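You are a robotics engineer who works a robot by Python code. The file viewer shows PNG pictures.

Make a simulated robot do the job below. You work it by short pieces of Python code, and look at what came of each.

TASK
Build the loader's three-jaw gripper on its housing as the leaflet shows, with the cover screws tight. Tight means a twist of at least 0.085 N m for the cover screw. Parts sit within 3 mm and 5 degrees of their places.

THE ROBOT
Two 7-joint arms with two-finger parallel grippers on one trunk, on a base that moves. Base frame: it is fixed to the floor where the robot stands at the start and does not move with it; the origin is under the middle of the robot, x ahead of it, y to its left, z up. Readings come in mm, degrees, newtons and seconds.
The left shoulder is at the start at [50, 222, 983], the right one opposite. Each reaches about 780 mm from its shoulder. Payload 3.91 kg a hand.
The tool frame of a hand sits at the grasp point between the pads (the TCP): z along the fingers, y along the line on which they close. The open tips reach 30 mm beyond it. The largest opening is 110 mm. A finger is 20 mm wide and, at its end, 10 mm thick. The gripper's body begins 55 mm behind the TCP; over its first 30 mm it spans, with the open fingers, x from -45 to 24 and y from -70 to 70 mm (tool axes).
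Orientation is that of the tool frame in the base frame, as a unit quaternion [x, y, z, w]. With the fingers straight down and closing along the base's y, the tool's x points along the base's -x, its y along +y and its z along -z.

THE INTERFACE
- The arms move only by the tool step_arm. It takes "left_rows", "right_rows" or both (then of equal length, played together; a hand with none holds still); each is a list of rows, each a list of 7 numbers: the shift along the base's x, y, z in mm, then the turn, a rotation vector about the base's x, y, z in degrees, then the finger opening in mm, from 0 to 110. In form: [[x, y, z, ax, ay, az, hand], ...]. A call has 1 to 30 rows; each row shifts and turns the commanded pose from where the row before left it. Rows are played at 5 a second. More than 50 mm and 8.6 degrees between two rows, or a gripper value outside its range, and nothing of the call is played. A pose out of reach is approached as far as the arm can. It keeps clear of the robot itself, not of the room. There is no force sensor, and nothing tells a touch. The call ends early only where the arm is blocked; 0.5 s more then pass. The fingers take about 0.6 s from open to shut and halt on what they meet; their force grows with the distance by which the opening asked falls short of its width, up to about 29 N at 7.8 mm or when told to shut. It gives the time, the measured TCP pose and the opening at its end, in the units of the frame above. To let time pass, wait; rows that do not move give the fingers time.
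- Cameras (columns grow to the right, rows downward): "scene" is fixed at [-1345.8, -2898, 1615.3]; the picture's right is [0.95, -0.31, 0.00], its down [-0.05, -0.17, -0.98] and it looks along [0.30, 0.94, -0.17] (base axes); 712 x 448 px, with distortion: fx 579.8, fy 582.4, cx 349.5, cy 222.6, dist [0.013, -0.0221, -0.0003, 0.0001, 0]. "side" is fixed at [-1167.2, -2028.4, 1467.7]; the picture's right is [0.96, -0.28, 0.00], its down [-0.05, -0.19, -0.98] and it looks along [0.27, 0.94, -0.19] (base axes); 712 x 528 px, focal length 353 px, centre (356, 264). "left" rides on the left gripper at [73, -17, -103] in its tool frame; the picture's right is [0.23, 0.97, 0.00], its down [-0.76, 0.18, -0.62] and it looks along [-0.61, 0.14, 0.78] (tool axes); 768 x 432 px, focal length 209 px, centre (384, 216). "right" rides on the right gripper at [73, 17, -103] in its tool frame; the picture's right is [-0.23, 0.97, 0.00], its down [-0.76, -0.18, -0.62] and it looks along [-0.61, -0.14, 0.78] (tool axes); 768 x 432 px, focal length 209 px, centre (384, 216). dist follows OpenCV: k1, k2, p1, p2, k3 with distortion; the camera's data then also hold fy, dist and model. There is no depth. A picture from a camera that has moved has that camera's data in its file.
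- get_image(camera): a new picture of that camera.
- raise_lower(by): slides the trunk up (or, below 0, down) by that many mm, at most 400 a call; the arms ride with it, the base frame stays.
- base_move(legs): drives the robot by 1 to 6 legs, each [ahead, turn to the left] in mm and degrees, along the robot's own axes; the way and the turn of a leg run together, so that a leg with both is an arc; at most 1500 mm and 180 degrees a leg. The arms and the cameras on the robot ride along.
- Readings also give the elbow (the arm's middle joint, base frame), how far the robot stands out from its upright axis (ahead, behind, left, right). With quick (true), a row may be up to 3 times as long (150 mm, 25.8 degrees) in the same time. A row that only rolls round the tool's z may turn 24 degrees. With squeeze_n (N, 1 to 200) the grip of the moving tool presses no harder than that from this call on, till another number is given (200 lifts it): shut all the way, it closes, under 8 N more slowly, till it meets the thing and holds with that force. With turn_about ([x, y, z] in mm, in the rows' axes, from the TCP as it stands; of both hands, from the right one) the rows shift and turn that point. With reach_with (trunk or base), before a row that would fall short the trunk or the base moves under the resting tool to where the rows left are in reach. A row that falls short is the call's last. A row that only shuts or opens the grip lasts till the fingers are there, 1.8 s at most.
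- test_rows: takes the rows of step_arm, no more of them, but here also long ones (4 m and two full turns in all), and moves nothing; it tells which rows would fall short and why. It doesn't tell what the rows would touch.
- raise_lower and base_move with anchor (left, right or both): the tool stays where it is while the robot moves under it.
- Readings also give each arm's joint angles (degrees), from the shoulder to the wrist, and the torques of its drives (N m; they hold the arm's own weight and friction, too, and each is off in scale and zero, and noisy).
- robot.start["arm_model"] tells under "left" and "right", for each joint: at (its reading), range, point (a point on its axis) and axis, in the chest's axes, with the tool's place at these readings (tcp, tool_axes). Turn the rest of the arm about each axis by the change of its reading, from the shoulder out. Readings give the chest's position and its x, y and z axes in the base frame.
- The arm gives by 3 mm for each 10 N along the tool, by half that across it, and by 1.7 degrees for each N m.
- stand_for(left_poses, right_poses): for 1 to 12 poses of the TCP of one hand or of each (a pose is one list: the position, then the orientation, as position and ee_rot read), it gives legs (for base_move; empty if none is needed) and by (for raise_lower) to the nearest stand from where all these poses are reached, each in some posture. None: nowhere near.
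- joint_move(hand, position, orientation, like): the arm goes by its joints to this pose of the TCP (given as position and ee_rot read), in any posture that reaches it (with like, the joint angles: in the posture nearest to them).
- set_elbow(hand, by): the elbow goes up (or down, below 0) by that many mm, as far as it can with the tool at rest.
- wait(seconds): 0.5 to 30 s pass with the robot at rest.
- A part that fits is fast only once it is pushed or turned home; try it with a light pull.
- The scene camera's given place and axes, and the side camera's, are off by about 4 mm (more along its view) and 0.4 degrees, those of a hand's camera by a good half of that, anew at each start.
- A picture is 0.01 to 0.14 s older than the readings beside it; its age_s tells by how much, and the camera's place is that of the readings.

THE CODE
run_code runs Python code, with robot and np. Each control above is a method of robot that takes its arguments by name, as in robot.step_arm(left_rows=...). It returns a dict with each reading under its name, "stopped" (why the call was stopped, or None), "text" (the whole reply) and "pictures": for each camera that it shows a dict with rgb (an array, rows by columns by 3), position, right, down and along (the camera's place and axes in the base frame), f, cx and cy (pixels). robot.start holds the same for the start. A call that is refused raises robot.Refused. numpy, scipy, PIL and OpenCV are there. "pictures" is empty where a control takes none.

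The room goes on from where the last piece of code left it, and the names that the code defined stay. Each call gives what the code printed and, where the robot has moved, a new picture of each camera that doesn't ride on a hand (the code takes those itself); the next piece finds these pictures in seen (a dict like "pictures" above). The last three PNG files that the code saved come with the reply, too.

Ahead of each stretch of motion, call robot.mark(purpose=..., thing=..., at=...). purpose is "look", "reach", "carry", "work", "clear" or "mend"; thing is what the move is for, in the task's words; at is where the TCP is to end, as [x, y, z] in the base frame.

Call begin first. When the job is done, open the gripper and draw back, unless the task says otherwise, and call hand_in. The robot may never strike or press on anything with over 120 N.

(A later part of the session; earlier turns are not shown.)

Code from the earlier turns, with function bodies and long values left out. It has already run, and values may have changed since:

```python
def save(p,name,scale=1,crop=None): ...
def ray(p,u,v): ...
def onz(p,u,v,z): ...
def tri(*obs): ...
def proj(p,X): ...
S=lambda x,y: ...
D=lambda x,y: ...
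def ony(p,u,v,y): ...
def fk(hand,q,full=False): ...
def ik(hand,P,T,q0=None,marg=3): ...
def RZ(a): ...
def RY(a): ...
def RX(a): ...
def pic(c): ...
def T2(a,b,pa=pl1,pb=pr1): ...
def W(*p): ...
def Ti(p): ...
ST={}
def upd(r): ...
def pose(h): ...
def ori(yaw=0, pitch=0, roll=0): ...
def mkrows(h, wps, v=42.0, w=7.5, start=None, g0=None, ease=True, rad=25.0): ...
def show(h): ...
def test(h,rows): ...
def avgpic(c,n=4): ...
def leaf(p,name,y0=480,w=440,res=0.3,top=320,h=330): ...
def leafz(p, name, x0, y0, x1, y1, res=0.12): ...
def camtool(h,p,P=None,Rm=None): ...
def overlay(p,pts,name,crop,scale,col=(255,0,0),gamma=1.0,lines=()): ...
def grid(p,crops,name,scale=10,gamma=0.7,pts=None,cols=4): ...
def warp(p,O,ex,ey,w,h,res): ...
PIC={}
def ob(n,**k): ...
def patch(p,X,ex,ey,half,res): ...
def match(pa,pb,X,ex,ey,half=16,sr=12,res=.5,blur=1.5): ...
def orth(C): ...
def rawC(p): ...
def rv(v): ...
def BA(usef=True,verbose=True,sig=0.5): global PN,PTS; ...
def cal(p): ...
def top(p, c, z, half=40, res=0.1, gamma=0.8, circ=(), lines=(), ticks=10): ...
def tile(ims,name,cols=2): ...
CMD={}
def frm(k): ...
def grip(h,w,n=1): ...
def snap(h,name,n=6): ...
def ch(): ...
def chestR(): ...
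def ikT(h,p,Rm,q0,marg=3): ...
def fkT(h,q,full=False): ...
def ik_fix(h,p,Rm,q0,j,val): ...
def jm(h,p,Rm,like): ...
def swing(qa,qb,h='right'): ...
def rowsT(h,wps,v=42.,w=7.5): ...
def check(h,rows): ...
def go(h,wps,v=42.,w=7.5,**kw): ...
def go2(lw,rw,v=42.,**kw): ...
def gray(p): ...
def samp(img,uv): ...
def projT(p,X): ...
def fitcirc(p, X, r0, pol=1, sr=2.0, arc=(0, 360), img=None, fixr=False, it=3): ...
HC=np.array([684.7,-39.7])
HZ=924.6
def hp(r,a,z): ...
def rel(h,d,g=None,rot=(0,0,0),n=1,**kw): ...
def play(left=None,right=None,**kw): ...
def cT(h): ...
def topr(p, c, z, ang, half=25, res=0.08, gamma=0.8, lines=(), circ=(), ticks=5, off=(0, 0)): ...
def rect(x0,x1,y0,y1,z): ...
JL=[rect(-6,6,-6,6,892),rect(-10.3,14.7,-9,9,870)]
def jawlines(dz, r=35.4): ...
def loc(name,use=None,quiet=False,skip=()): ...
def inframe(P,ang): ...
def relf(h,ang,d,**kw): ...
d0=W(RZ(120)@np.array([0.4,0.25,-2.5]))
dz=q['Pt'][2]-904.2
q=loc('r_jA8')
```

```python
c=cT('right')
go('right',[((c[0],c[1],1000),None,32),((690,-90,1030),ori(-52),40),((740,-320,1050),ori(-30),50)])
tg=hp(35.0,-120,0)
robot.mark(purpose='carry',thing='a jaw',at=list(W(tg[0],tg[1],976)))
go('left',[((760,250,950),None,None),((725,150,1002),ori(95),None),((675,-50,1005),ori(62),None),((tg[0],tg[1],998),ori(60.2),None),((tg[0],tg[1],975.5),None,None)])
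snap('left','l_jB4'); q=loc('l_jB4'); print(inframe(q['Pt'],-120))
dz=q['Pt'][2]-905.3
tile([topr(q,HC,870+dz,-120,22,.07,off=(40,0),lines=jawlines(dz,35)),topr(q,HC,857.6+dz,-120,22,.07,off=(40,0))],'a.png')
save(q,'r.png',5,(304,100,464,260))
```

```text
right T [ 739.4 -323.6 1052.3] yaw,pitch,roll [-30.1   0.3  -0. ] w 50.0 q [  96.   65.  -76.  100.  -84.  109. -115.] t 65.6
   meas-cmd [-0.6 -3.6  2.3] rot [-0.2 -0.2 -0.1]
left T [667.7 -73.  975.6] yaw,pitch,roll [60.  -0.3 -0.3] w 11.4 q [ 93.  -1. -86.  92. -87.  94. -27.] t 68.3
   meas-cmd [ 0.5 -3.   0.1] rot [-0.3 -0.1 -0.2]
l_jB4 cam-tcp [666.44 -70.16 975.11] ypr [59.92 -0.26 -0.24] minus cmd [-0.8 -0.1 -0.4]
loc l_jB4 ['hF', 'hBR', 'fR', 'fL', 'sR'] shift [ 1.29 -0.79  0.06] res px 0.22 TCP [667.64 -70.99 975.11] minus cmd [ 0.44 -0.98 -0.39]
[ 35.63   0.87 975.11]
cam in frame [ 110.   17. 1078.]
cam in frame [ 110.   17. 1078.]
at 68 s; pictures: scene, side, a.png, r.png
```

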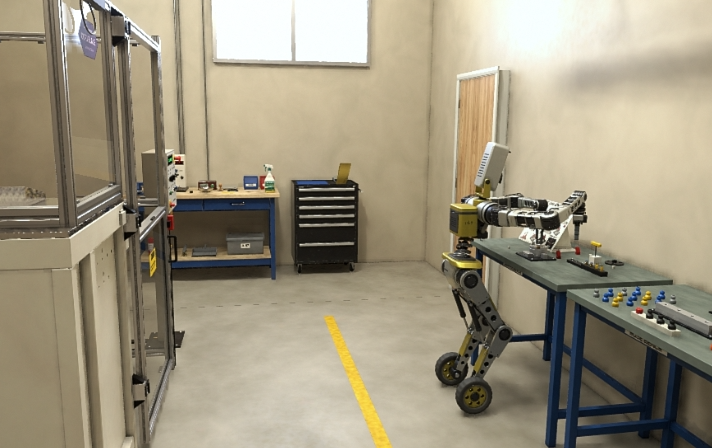

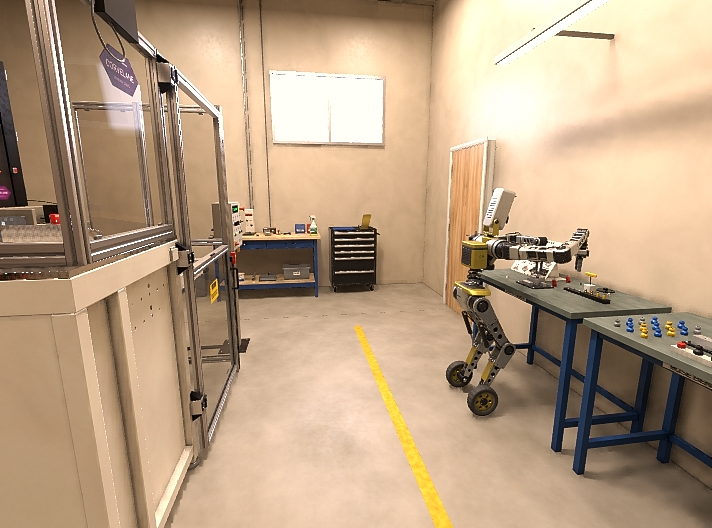

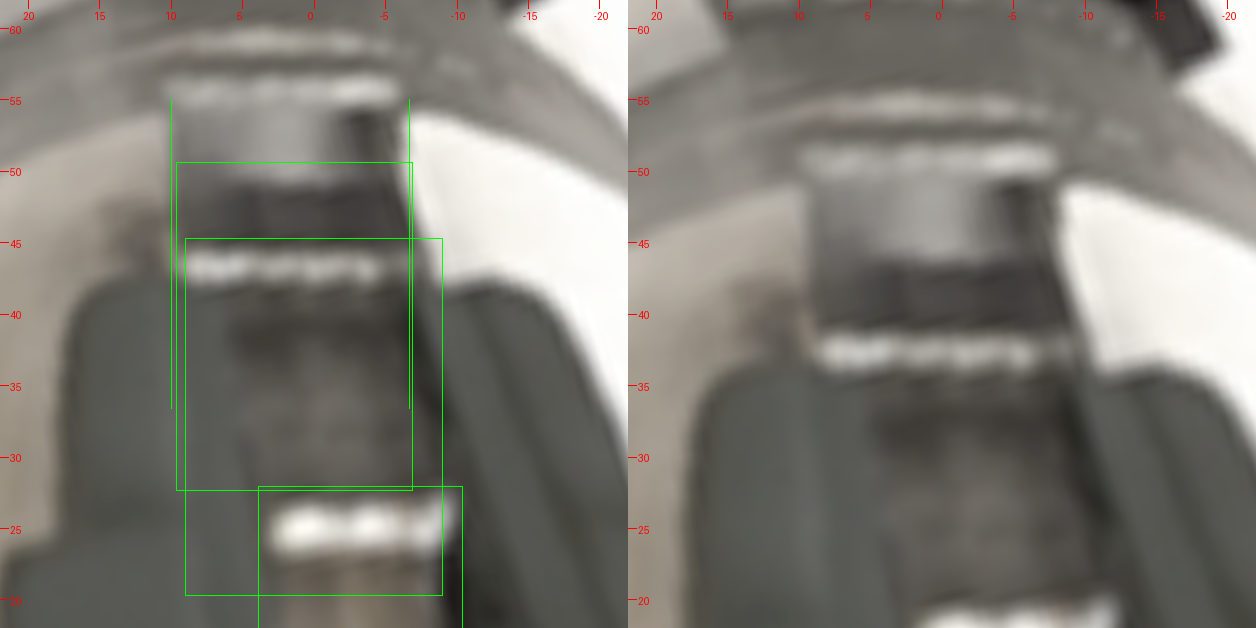

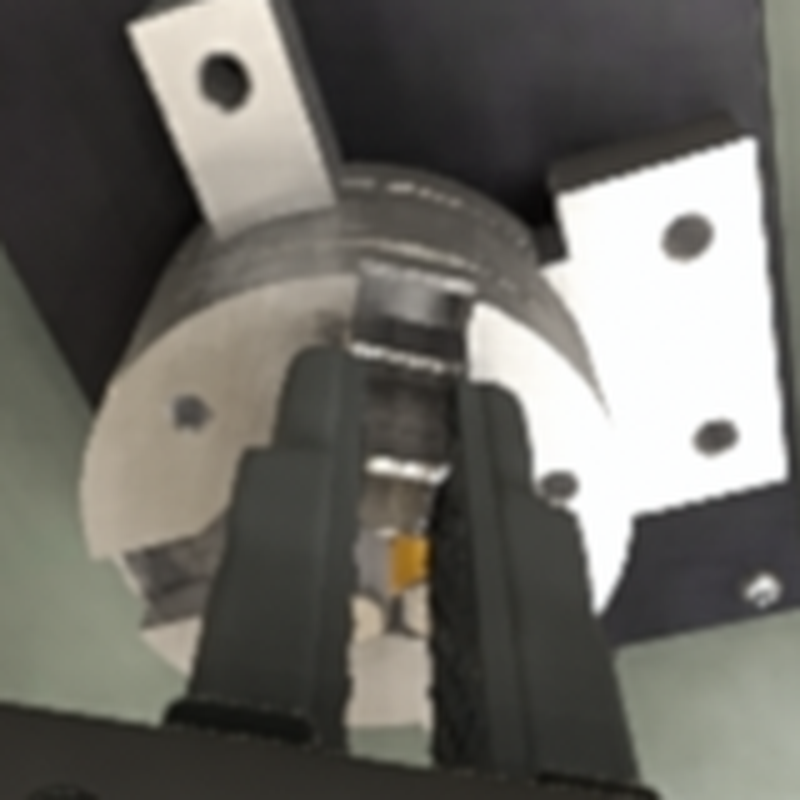

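```python
d0=W(RZ(-120)@np.array([1.3,-0.45,-1.5]))
play(left=[[*d0,0,0,0,0.]]+[[0,0,-2.5,0,0,0,0.]]+[[0,0,-4.,0,0,0,0.]]*3)
snap('left','l_jB5'); q=loc('l_jB5'); print(inframe(q['Pt'],-120))
dz=q['Pt'][2]-905.3
tile([topr(q,HC,870+dz,-120,22,.07,off=(40,0),lines=jawlines(dz,35)),topr(q,HC,HZ,-120,22,.07,off=(40,0))],'a.png')
```

```text
left T [665.8 -70.5 960. ] yaw,pitch,roll [60.  -0.1 -0.2] w 11.4 q [ 92.  -1. -87.  92. -89.  93. -27.] t 69.6
   meas-cmd [-0.4  0.4  0.5] rot [-0.2 -0.1 -0.2]
l_jB5 cam-tcp [666.27 -70.13 960.25] ypr [59.96 -0.09 -0.16] minus cmd [0.1 0.8 0.7]
loc l_jB5 ['fR', 'fL', 'sR'] shift [ 0.88 -0.93 -0.75] res px 0.12 TCP [667.1  -71.11 959.45] minus cmd [ 0.94 -0.2  -0.05]
[ 36.01   0.46 959.45]
cam in frame [ 111.   17. 1062.]
cam in frame [ 111.   17. 1062.]
at 70 s; pictures: scene, side, a.png
```

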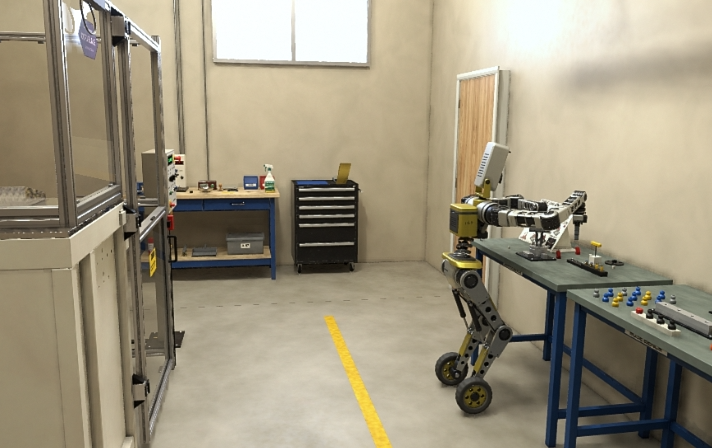

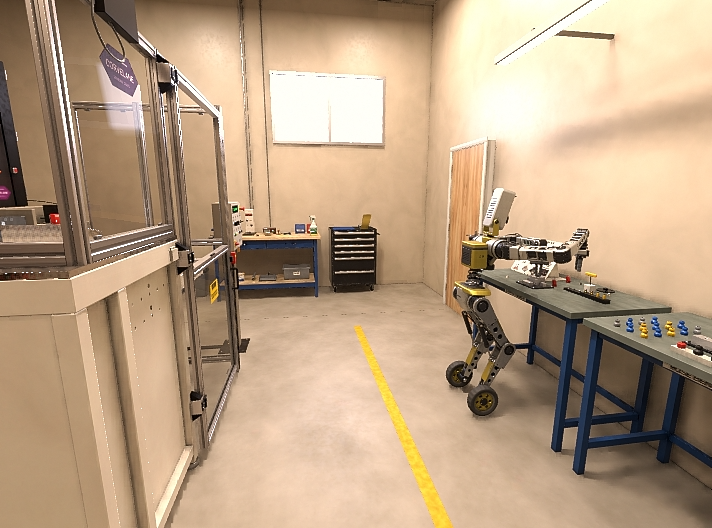

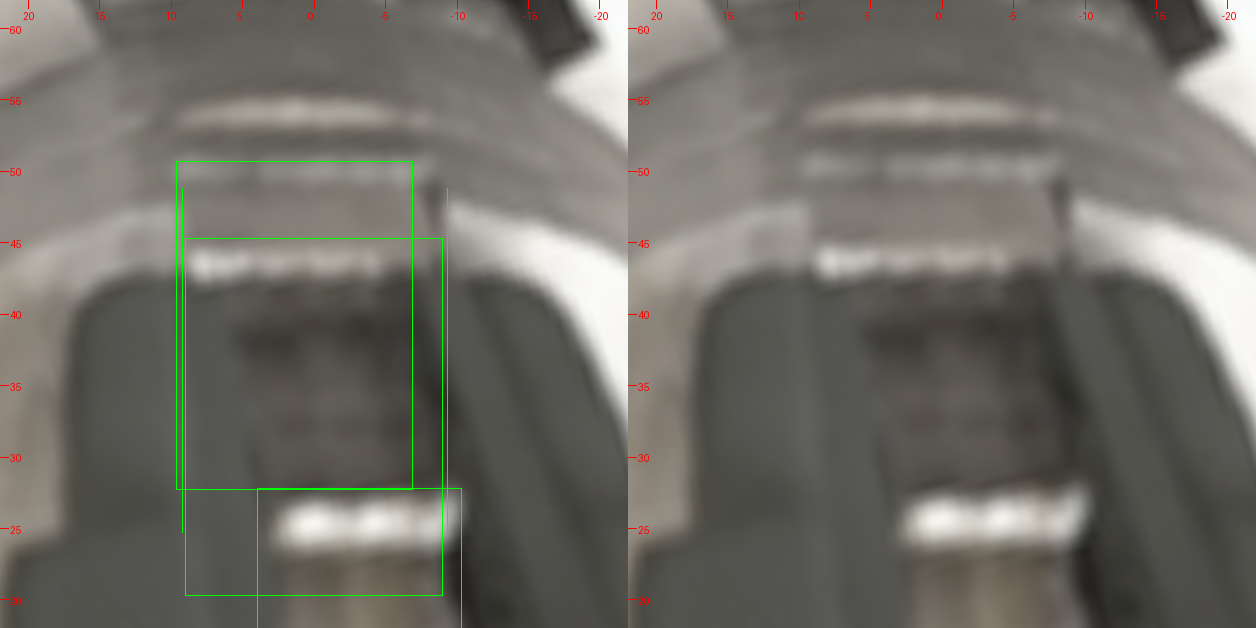

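```python
robot.mark(purpose='work',thing='a jaw',at=list(W(667,-71,957)))
relf('left',-120,(0,0,-3.2))
snap('left','l_jB6'); q=loc('l_jB6'); print(inframe(q['Pt'],-120))
robot.mark(purpose='clear',thing='a jaw',at=list(W(667,-71,1000)))
rel('left',(0,0,3),g=26)
snap('left','l_jB7'); q=loc('l_jB7'); print(inframe(q['Pt'],-120))
tile([topr(q,HC,HZ,-120,25,.07,off=(33,0),lines=jawlines(53.5,35.3)),topr(q,HC,HZ,-120,25,.07,off=(33,0))],'a.png')
tile([topr(k,(548.5,445),870,119.6,28,.085,lines=JL) for k in('l_spring','pl1','l_b1','l_sg')],'b.png',2)
```

```text
left T [666.3 -71.1 956.8] yaw,pitch,roll [60.  -0.3 -0.3] w 11.4 q [ 91.  -1. -87.  92. -89.  92. -27.] t 70.1
   meas-cmd [ 0.1 -0.2  0.5] rot [-0.3 -0.1 -0.2]
l_jB6 cam-tcp [665.27 -70.7  957.57] ypr [59.97 -0.22 -0.22] minus cmd [-0.9  0.2  1.3]
loc l_jB6 ['hBR', 'fR', 'fL', 'sR'] shift [ 1.86 -0.39 -0.41] res px 0.32 TCP [667.1  -71.09 957.15] minus cmd [ 0.94 -0.18  0.85]
[ 35.99   0.45 957.15]
left T [665.8 -71.2 959.8] yaw,pitch,roll [60.  -0.1 -0.2] w 26.3 q [ 91.  -1. -87.  92. -89.  92. -27.] t 70.9
   meas-cmd [-0.4 -0.3  0.5] rot [-0.2 -0.1 -0.2]
l_jB7 cam-tcp [666.13 -71.4  959.48] ypr [60.02 -0.06 -0.18] minus cmd [-0.  -0.5  0.2]
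loc l_jB7 ['fR', 'fL', 'sR'] shift [ 0.83 -0.37 -0.37] res px 0.22 TCP [666.89 -71.8  959.08] minus cmd [ 0.73 -0.88 -0.22]
[ 36.7    0.62 959.08]
cam in frame [ 111.   17. 1062.]
cam in frame [ 111.   17. 1062.]
cam in frame [ -99.   27. 1078.]
cam in frame [-386.  112. 1346.]
cam in frame [-291.  189. 1018.]
cam in frame [ -93.   21. 1002.]
at 71 s; pictures: scene, side, a.png, b.png
```

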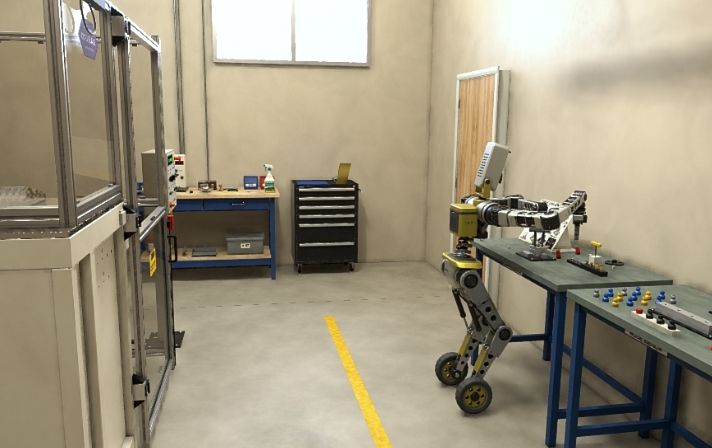

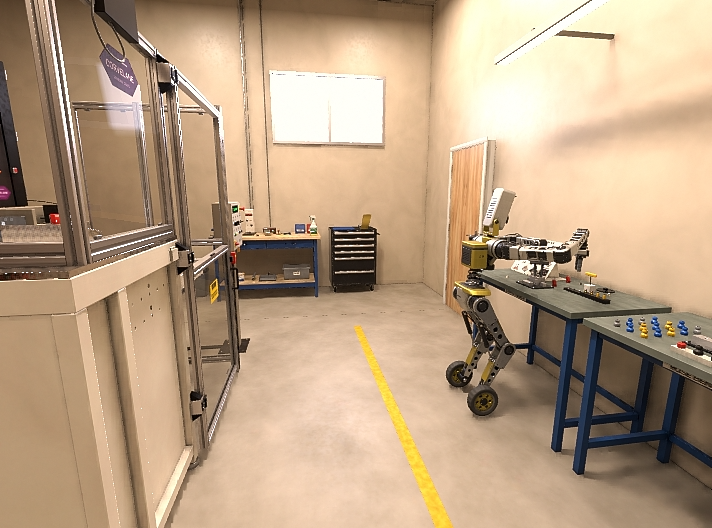

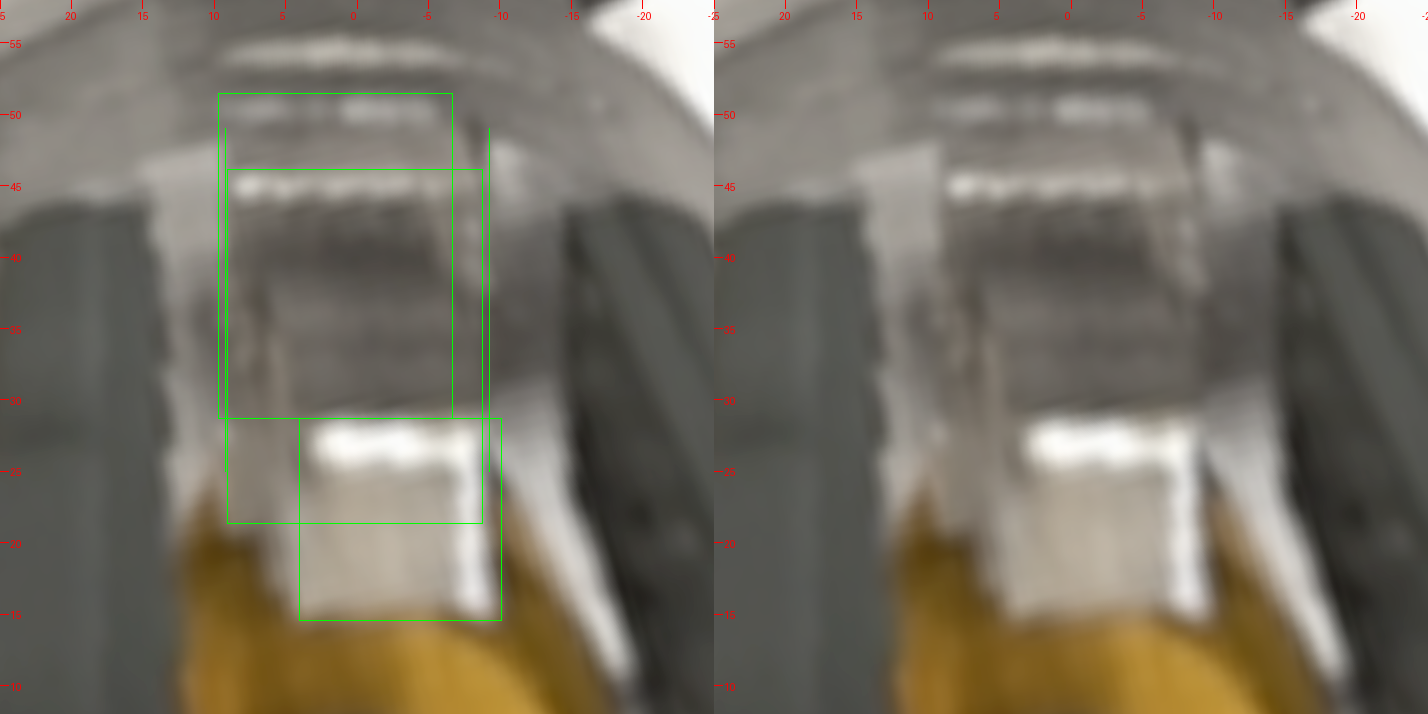

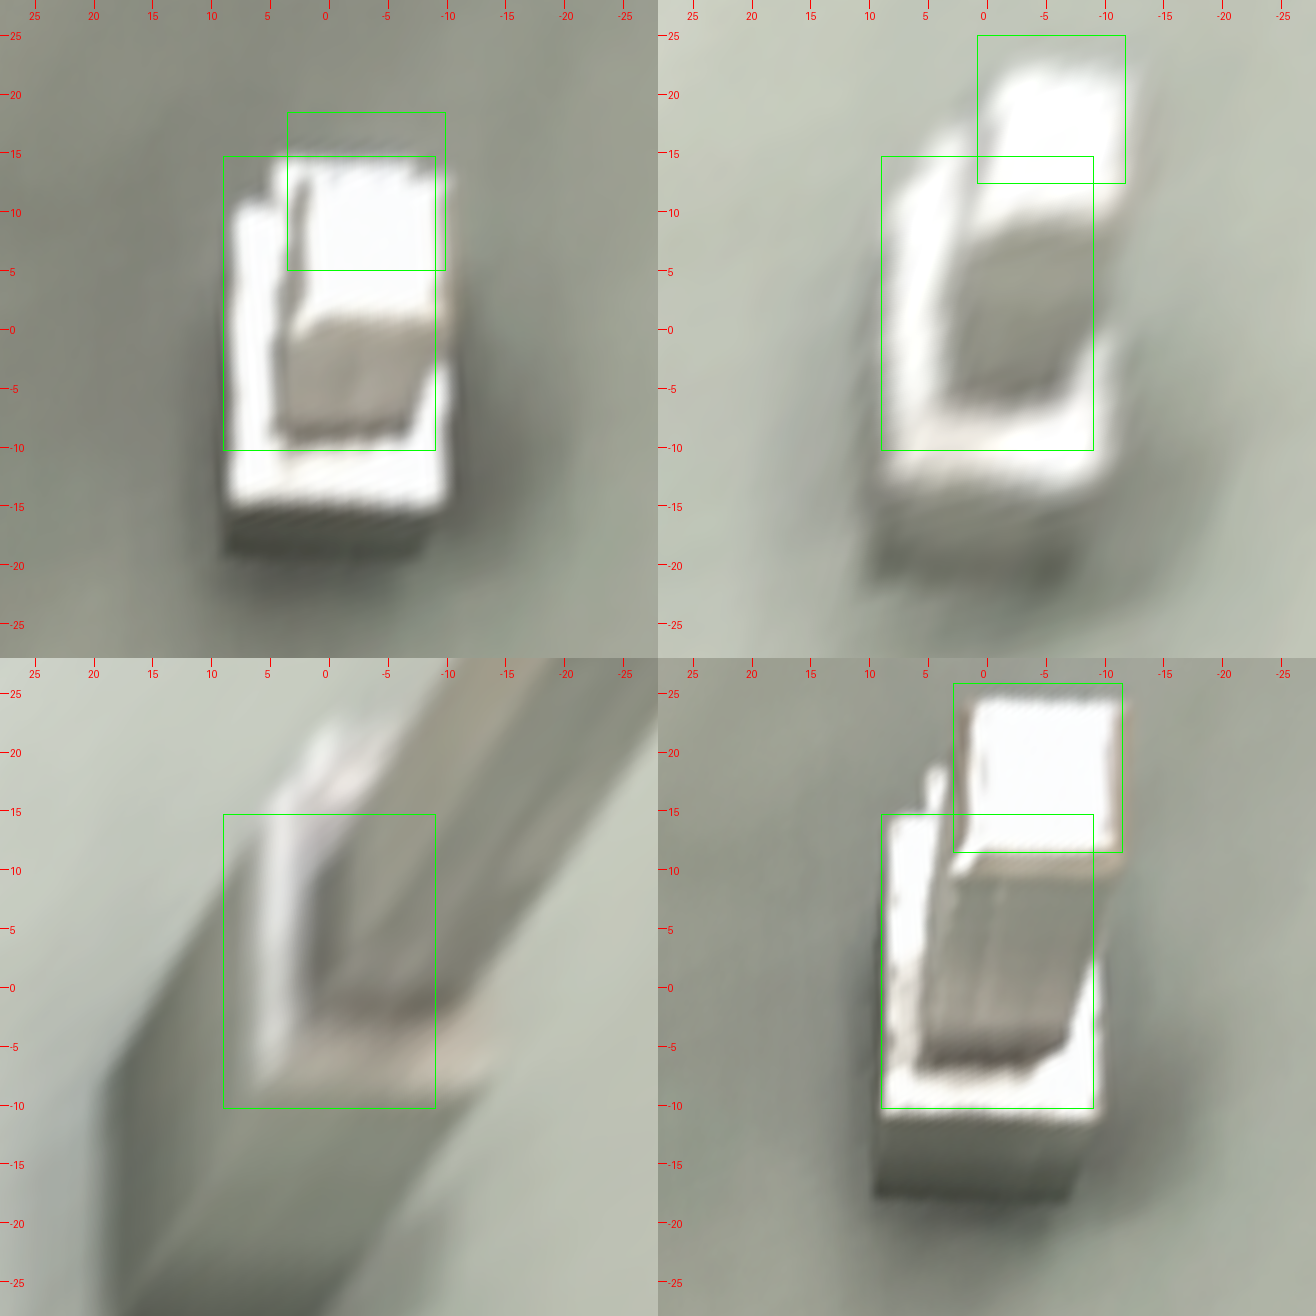

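```python
CMD['left'][0]=CMD['left'][0]+W(0.3,-0.5,-0.2)
c=cT('left'); tg=hp(35.6,0,0)
out=[((c[0],c[1],1000),None,30),((655,20,1005),ori(70),None),((570,400,975),ori(112),None),((550.2,443,940),ori(118.8),32)]
back=[((550.2,443,905),None,None),((560,425,960),None,None),((700,60,1005),ori(170),None),((tg[0],tg[1],1000),ori(180),None),((tg[0],tg[1],958),None,None)]
rows=rowsT('left',out+back,v=60,w=12); print(len(rows),robot.test_rows(left_rows=rows)['text'])
robot.mark(purpose='reach',thing='the third jaw',at=list(W(550.2,443,905)))
go('left',out)
snap('left','l_jC')
tile([topr('l_jC',(550.2,443),870,118.8,28,.085,lines=JL)],'a.png',2)
```

```text
22 every row is in reach
left T [549.9 442.2 940.3] yaw,pitch,roll [118.5  -0.2  -0.4] w 32.0 q [ 85. 112. -85. 133. -88.  89. -41.] t 74.8
   meas-cmd [-0.3 -0.8  0.3] rot [ 0.  -0.4 -0.3]
l_jC cam-tcp [549.54 443.9  940.68] ypr [118.6   -0.19  -0.31] minus cmd [-0.7  0.9  0.7]
cam in frame [ -73.  -16. 1044.]
at 75 s; pictures: scene, side, a.png
```

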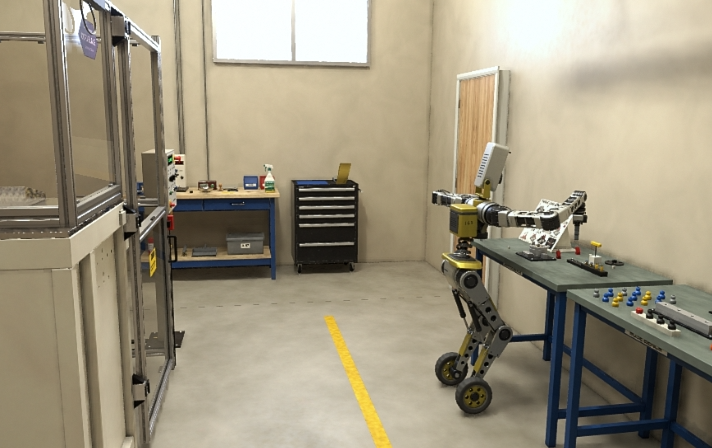

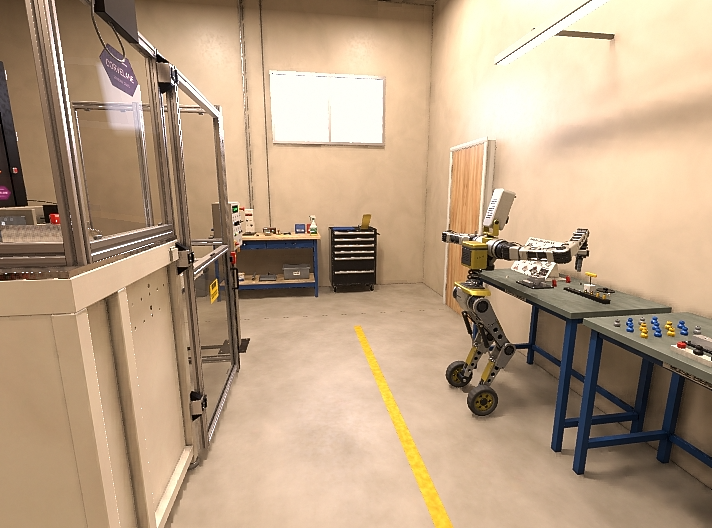

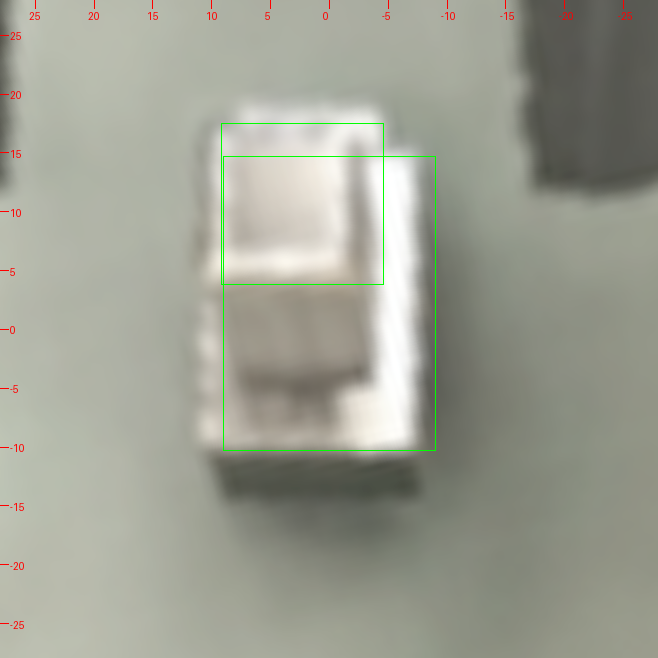

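```python
c=cT('left')
go('left',[((c[0]-.6,c[1]-1.8,925),ori(118.8),30),((c[0]-.6,c[1]-1.8,904.5),None,28)],v=20)
snap('left','l_jC2')
play(left=grip('left',0),squeeze_n=20)
assert 10<ST['left_gripper_width']<13
snap('left','l_jC3')
tg=hp(35.6,0,0)
robot.mark(purpose='carry',thing='the third jaw',at=list(W(tg[0],tg[1],976)))
go('left',[((556,430,950),None,None),((600,300,995),ori(138),None),((705,20,1005),ori(175),None),((tg[0],tg[1],1000),ori(180.2),None),((tg[0],tg[1],975.5),None,None)])
snap('left','l_jC4'); q=loc('l_jC4'); print(inframe(q['Pt'],0))
dz=q['Pt'][2]-905
tile([topr(q,HC,870+dz,0,22,.07,off=(40,0),lines=jawlines(dz,35)),topr(q,HC,857.6+dz,0,22,.07,off=(40,0))],'a.png')
save(q,'r.png',2)
```

```text
left T [549.4 441.4 905.5] yaw,pitch,roll [118.4  -0.2  -0.3] w 28.3 q [ 82. 112. -91. 133. -94.  82. -40.] t 75.7
   meas-cmd [-0.2  0.2  1. ] rot [-0.1 -0.4 -0.4]
l_jC2 cam-tcp [548.87 440.42 906.49] ypr [118.54  -0.16  -0.38] minus cmd [-0.7 -0.8  2. ]
left T [549.3 441.5 905.5] yaw,pitch,roll [118.4  -0.2  -0.3] w 11.5 q [ 82. 112. -91. 133. -94.  82. -40.] t 76.7
   meas-cmd [-0.3  0.3  1. ] rot [-0.1 -0.4 -0.4]
l_jC3 cam-tcp [548.74 440.58 906.57] ypr [118.56  -0.18  -0.39] minus cmd [-0.9 -0.6  2.1]
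left T [719.6 -38.7 976.1] yaw,pitch,roll [179.8  -0.2  -0.5] w 11.5 q [ 94.   4. -87.  86. -86.  94.  83.] t 80.2
   meas-cmd [-0.7  1.   0.6] rot [ 0.5 -0.2 -0.4]
l_jC4 cam-tcp [720.68 -38.86 976.2 ] ypr [-179.89   -0.07   -0.42] minus cmd [0.4 0.8 0.7]
loc l_jC4 ['hBL', 'sR', 'sL'] shift [ 0.54  0.16 -0.62] res px 0.06 TCP [721.24 -38.66 975.56] minus cmd [0.94 1.04 0.06]
[ 36.54   1.04 975.56]
cam in frame [ 111.   17. 1078.]
cam in frame [ 111.   17. 1078.]
at 80 s; pictures: scene, side, a.png, r.png
```

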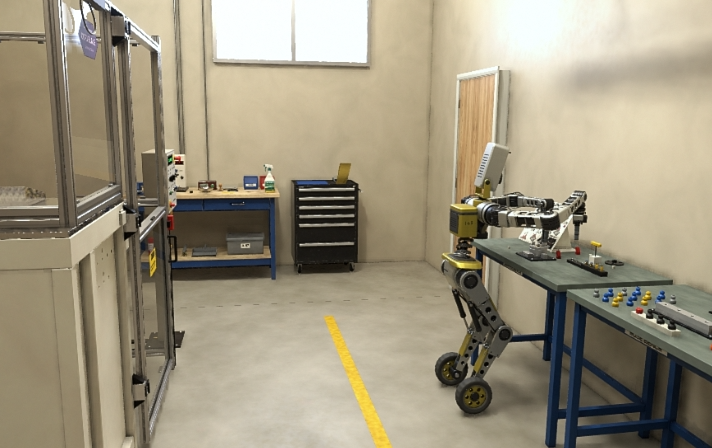

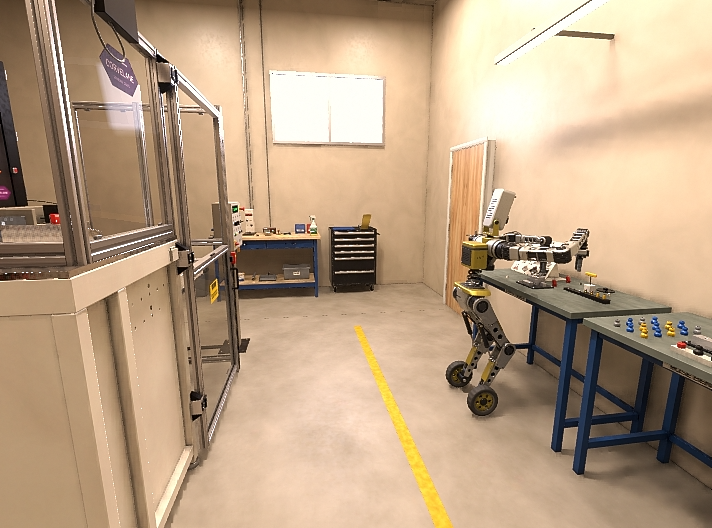

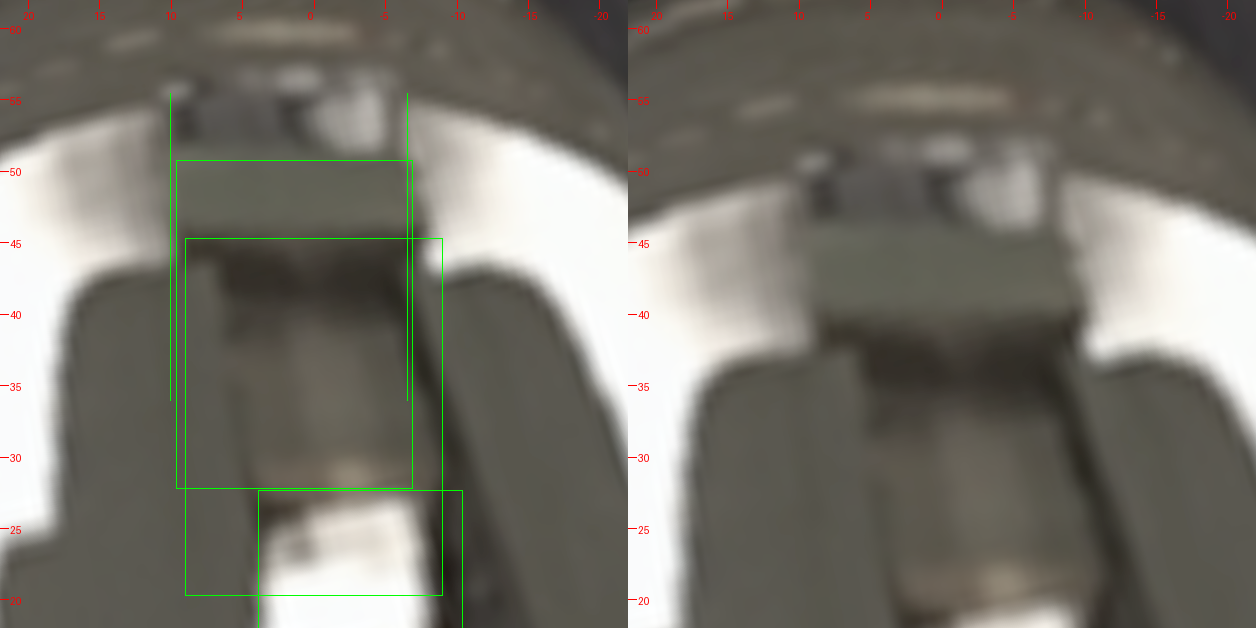

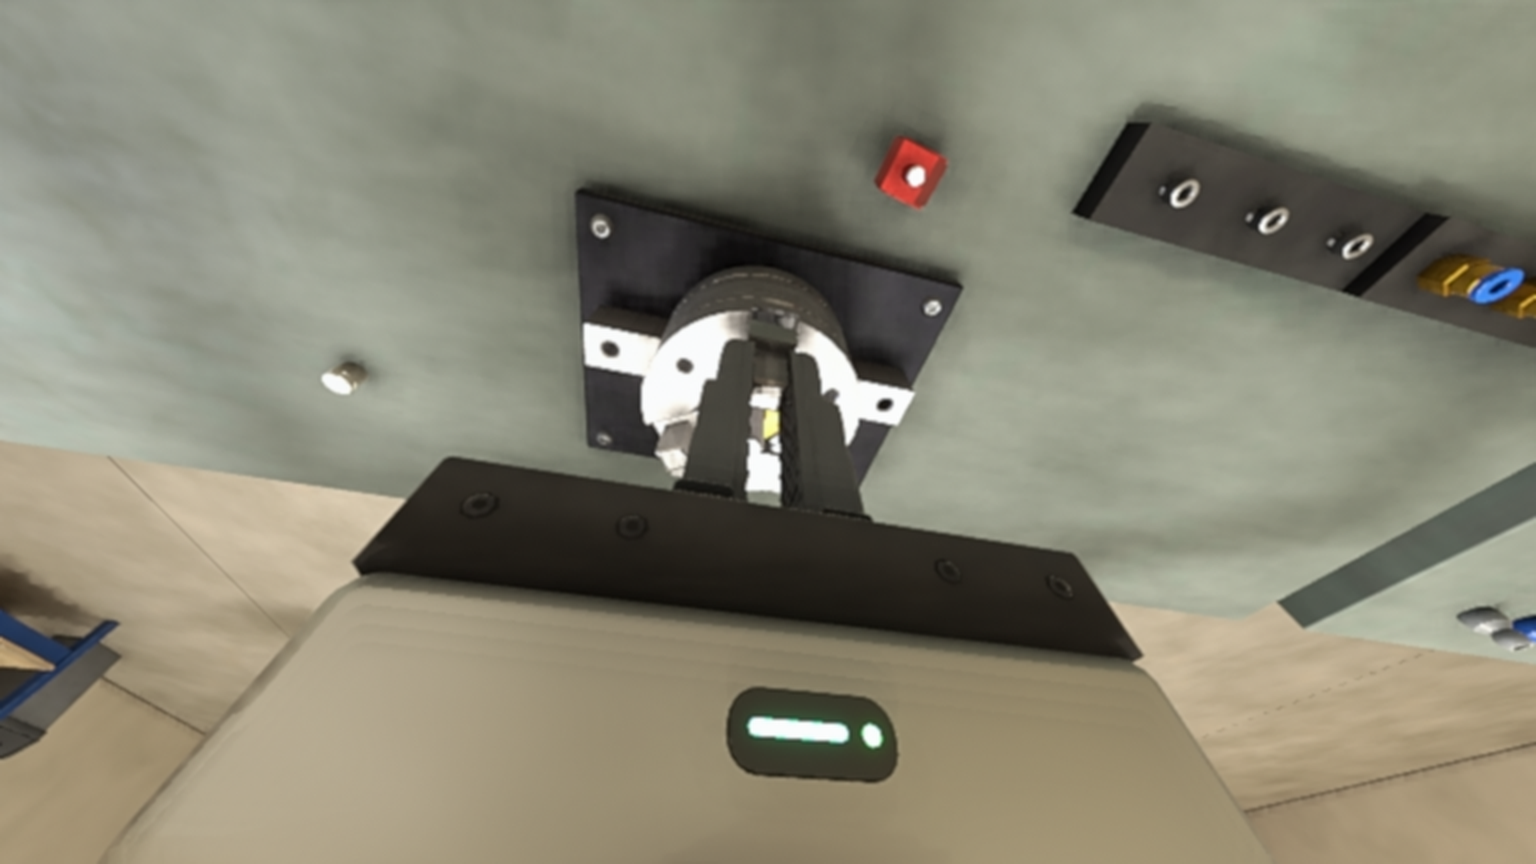

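```python
d0=W(np.array([-0.9,-0.5,-1.5]))
play(left=[[*d0,0,0,0,0.]]+[[0,0,-2.5,0,0,0,0.]]+[[0,0,-4.,0,0,0,0.]]*3)
snap('left','l_jC5'); q=loc('l_jC5'); print(inframe(q['Pt'],0))
dz=q['Pt'][2]-905
tile([topr(q,HC,870+dz,0,22,.07,off=(40,0),lines=jawlines(dz,35)),topr(q,HC,HZ,0,22,.07,off=(40,0))],'a.png')
```

```text
left T [718.3 -39.9 960.1] yaw,pitch,roll [179.7   0.1  -0.4] w 11.5 q [ 93.   4. -88.  86. -87.  93.  83.] t 81.6
   meas-cmd [-1.1  0.3  0.6] rot [ 0.4  0.1 -0.5]
l_jC5 cam-tcp [718.   -40.26 960.03] ypr [-179.92    0.13   -0.52] minus cmd [-1.4 -0.1  0.5]
loc l_jC5 ['hBL', 'sR', 'sL'] shift [1.85 0.62 0.14] res px 0.06 TCP [719.87 -39.64 960.15] minus cmd [0.47 0.56 0.65]
[ 35.17   0.06 960.15]
cam in frame [ 110.   16. 1063.]
cam in frame [ 110.   16. 1063.]
at 82 s; pictures: scene, side, a.png
```

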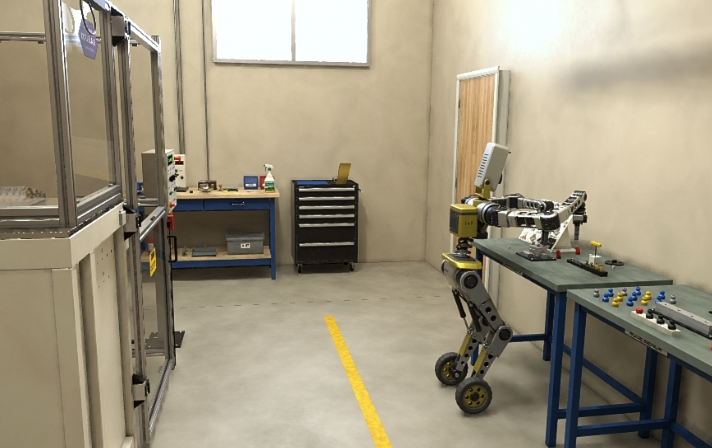

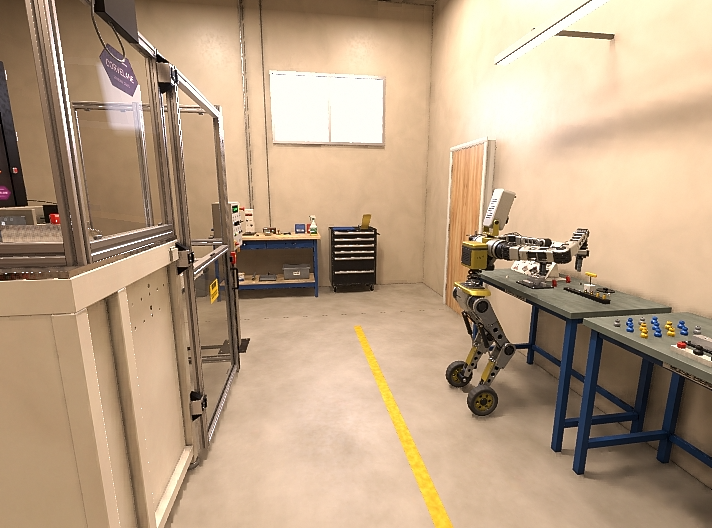

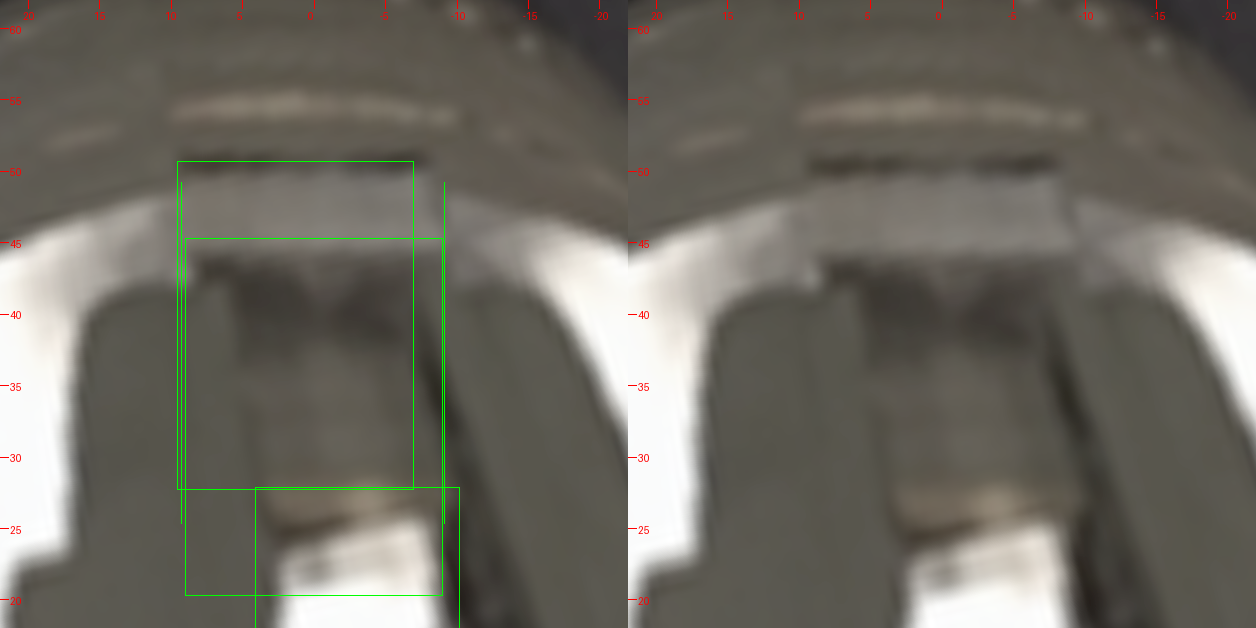

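```python
robot.mark(purpose='work',thing='the third jaw',at=list(W(720,-39.7,957)))
relf('left',0,(0.2,0,-3.4))
snap('left','l_jC6'); q=loc('l_jC6'); print(inframe(q['Pt'],0))
robot.mark(purpose='clear',thing='the third jaw',at=list(W(715,-20,1030)))
rel('left',(0,0,3),g=26)
c=cT('left')
go('left',[((c[0],c[1],990),None,30),((c[0]-12,c[1]+15,1030),ori(172),45)])
snap('left','l_jC8'); q=loc('l_jC8')
def RL(a,ln): return [tuple(np.array([*HC,0])+RZ(a)@np.array(x)) for x in ln]
L_=[RL(a,ln) for a in(0,120,-120) for ln in (rect(29.3,41.3,-6,6,945.3),rect(20.6,45.6,-9,9,923.6))]
tile([top(q,HC,HZ,58,.1,lines=L_,gamma=1.3)],'a.png'); save(q,'r.png',2)
```

```text
left T [717.6 -40.6 957.6] yaw,pitch,roll [179.7   0.1  -0.3] w 11.5 q [ 92.   4. -88.  86. -88.  92.  83.] t 82.0
   meas-cmd [-2.  -0.4  1.5] rot [ 0.3  0.1 -0.5]
l_jC6 cam-tcp [718.44 -38.99 957.64] ypr [179.84   0.05  -0.47] minus cmd [-1.2  1.2  1.5]
loc l_jC6 ['hBL', 'sR', 'sL'] shift [ 1.15 -0.48 -0.43] res px 0.08 TCP [719.62 -39.55 957.2 ] minus cmd [0.02 0.65 1.1 ]
[ 34.92   0.15 957.2 ]
left T [719.  -39.7 960.3] yaw,pitch,roll [179.7   0.1  -0.3] w 26.1 q [ 93.   4. -88.  86. -88.  92.  82.] t 82.7
   meas-cmd [-0.6  0.5  1.2] rot [ 0.3  0.1 -0.5]
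left T [ 707.8  -25.4 1030.4] yaw,pitch,roll [172.1  -0.2  -0.1] w 45.1 q [ 99.   6. -82.  89. -81.  99.  76.] t 83.7
   meas-cmd [ 0.2 -0.2  0.4] rot [ 0.1 -0.2  0.1]
l_jC8 cam-tcp [ 707.12  -24.79 1030.09] ypr [172.01  -0.12  -0.24] minus cmd [-0.5  0.4  0.1]
loc l_jC8 ['hF', 'hBL', 'hBR', 'sR', 'sL'] shift [1.53 0.37 0.36] res px 0.16 TCP [ 708.68  -24.48 1030.43] minus cmd [1.08 0.72 0.43]
at 84 s; pictures: scene, side, a.png, r.png
```

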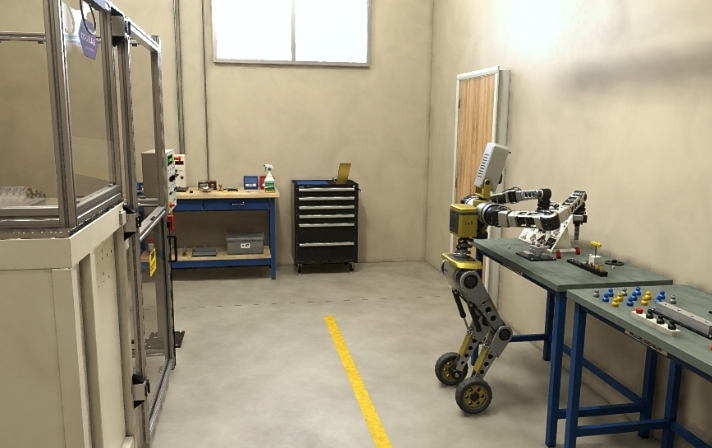

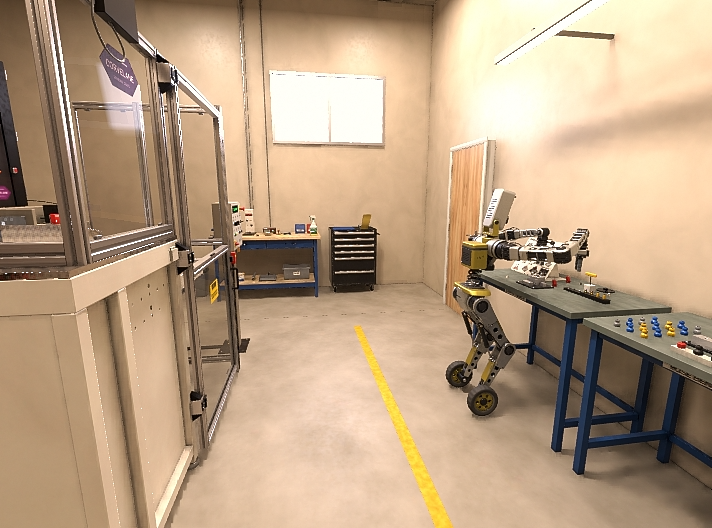

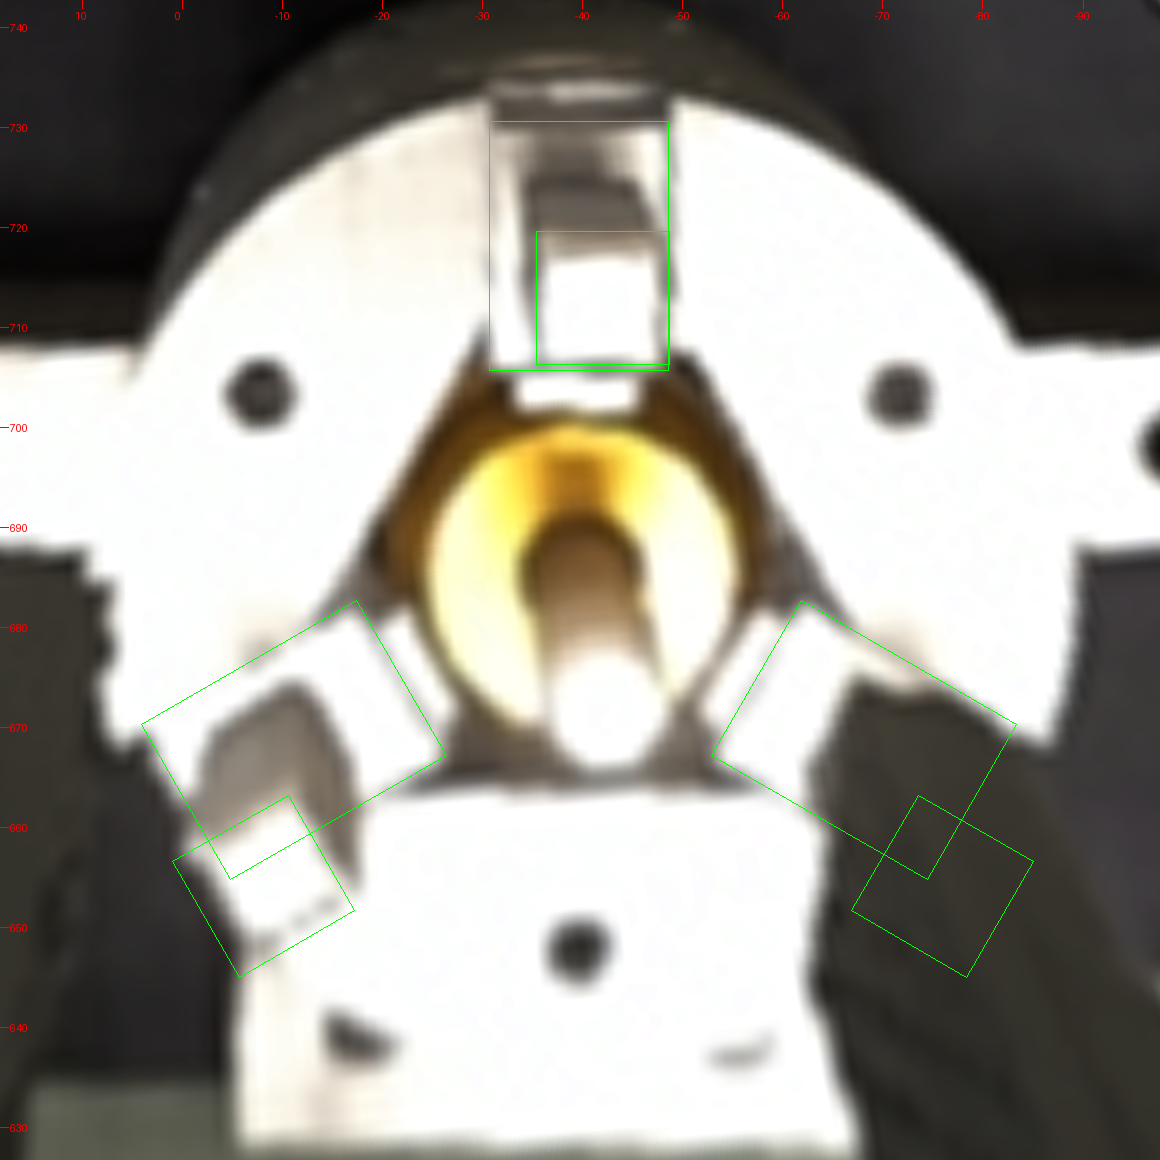

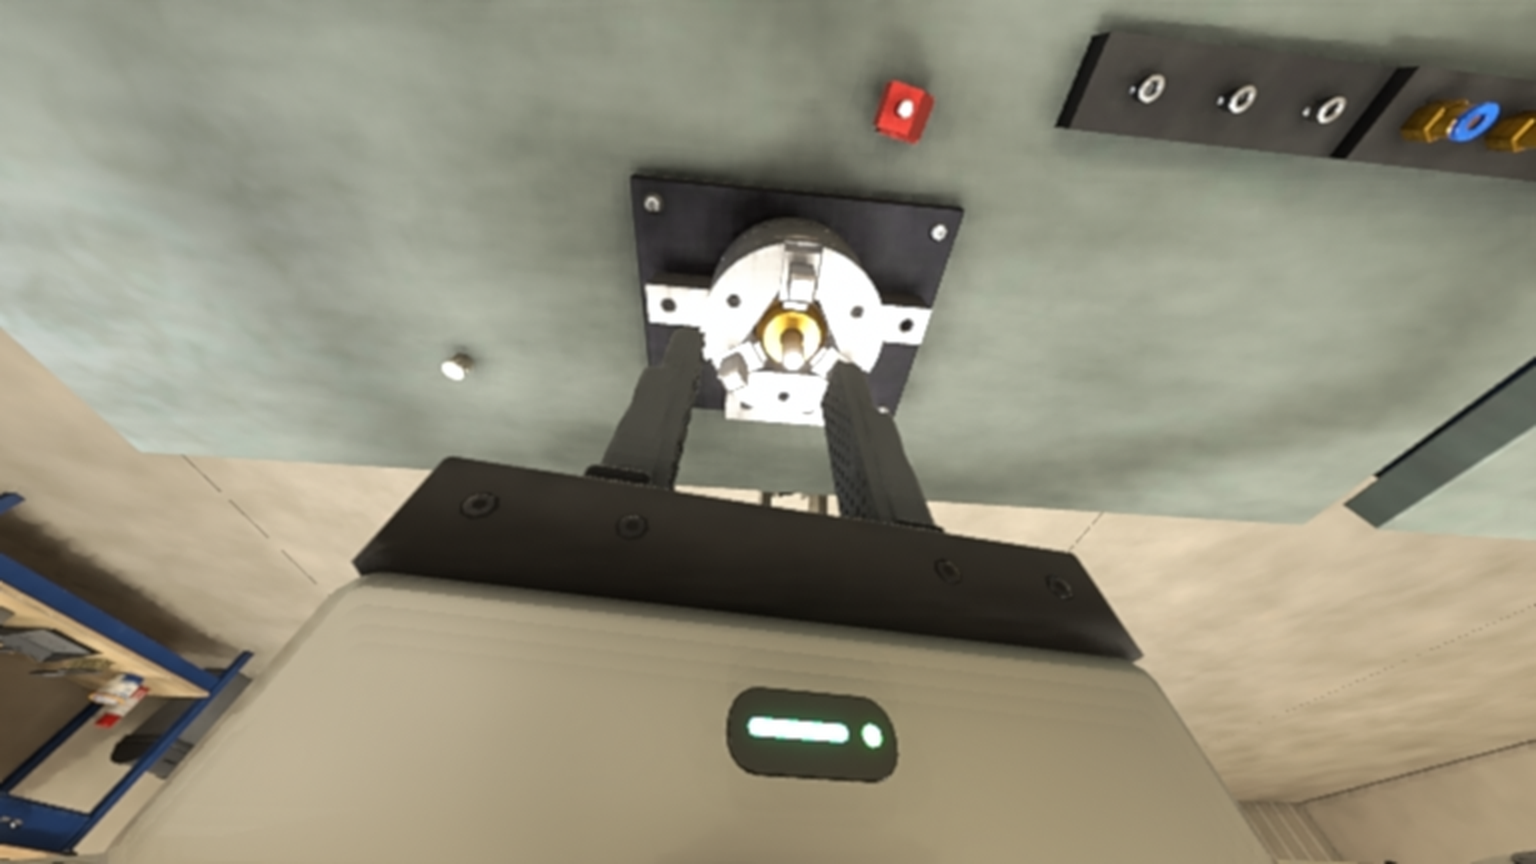

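```python
snap('right','r_park'); save(PIC['r_park'],'r.png',2)
# which parts of the bench has no hand camera seen yet?
save(robot.start['pictures']['scene'],'s.png',12,(500,190,610,270))
save(seen['side'],'sd.png',14,(495,235,595,295))
```

```text
r_park cam-tcp [ 737.94 -321.61 1051.43] ypr [-30.15   0.17  -0.01] minus cmd [-2.1 -1.6  1.4]
at 84 s; pictures: r.png, s.png, sd.png
```

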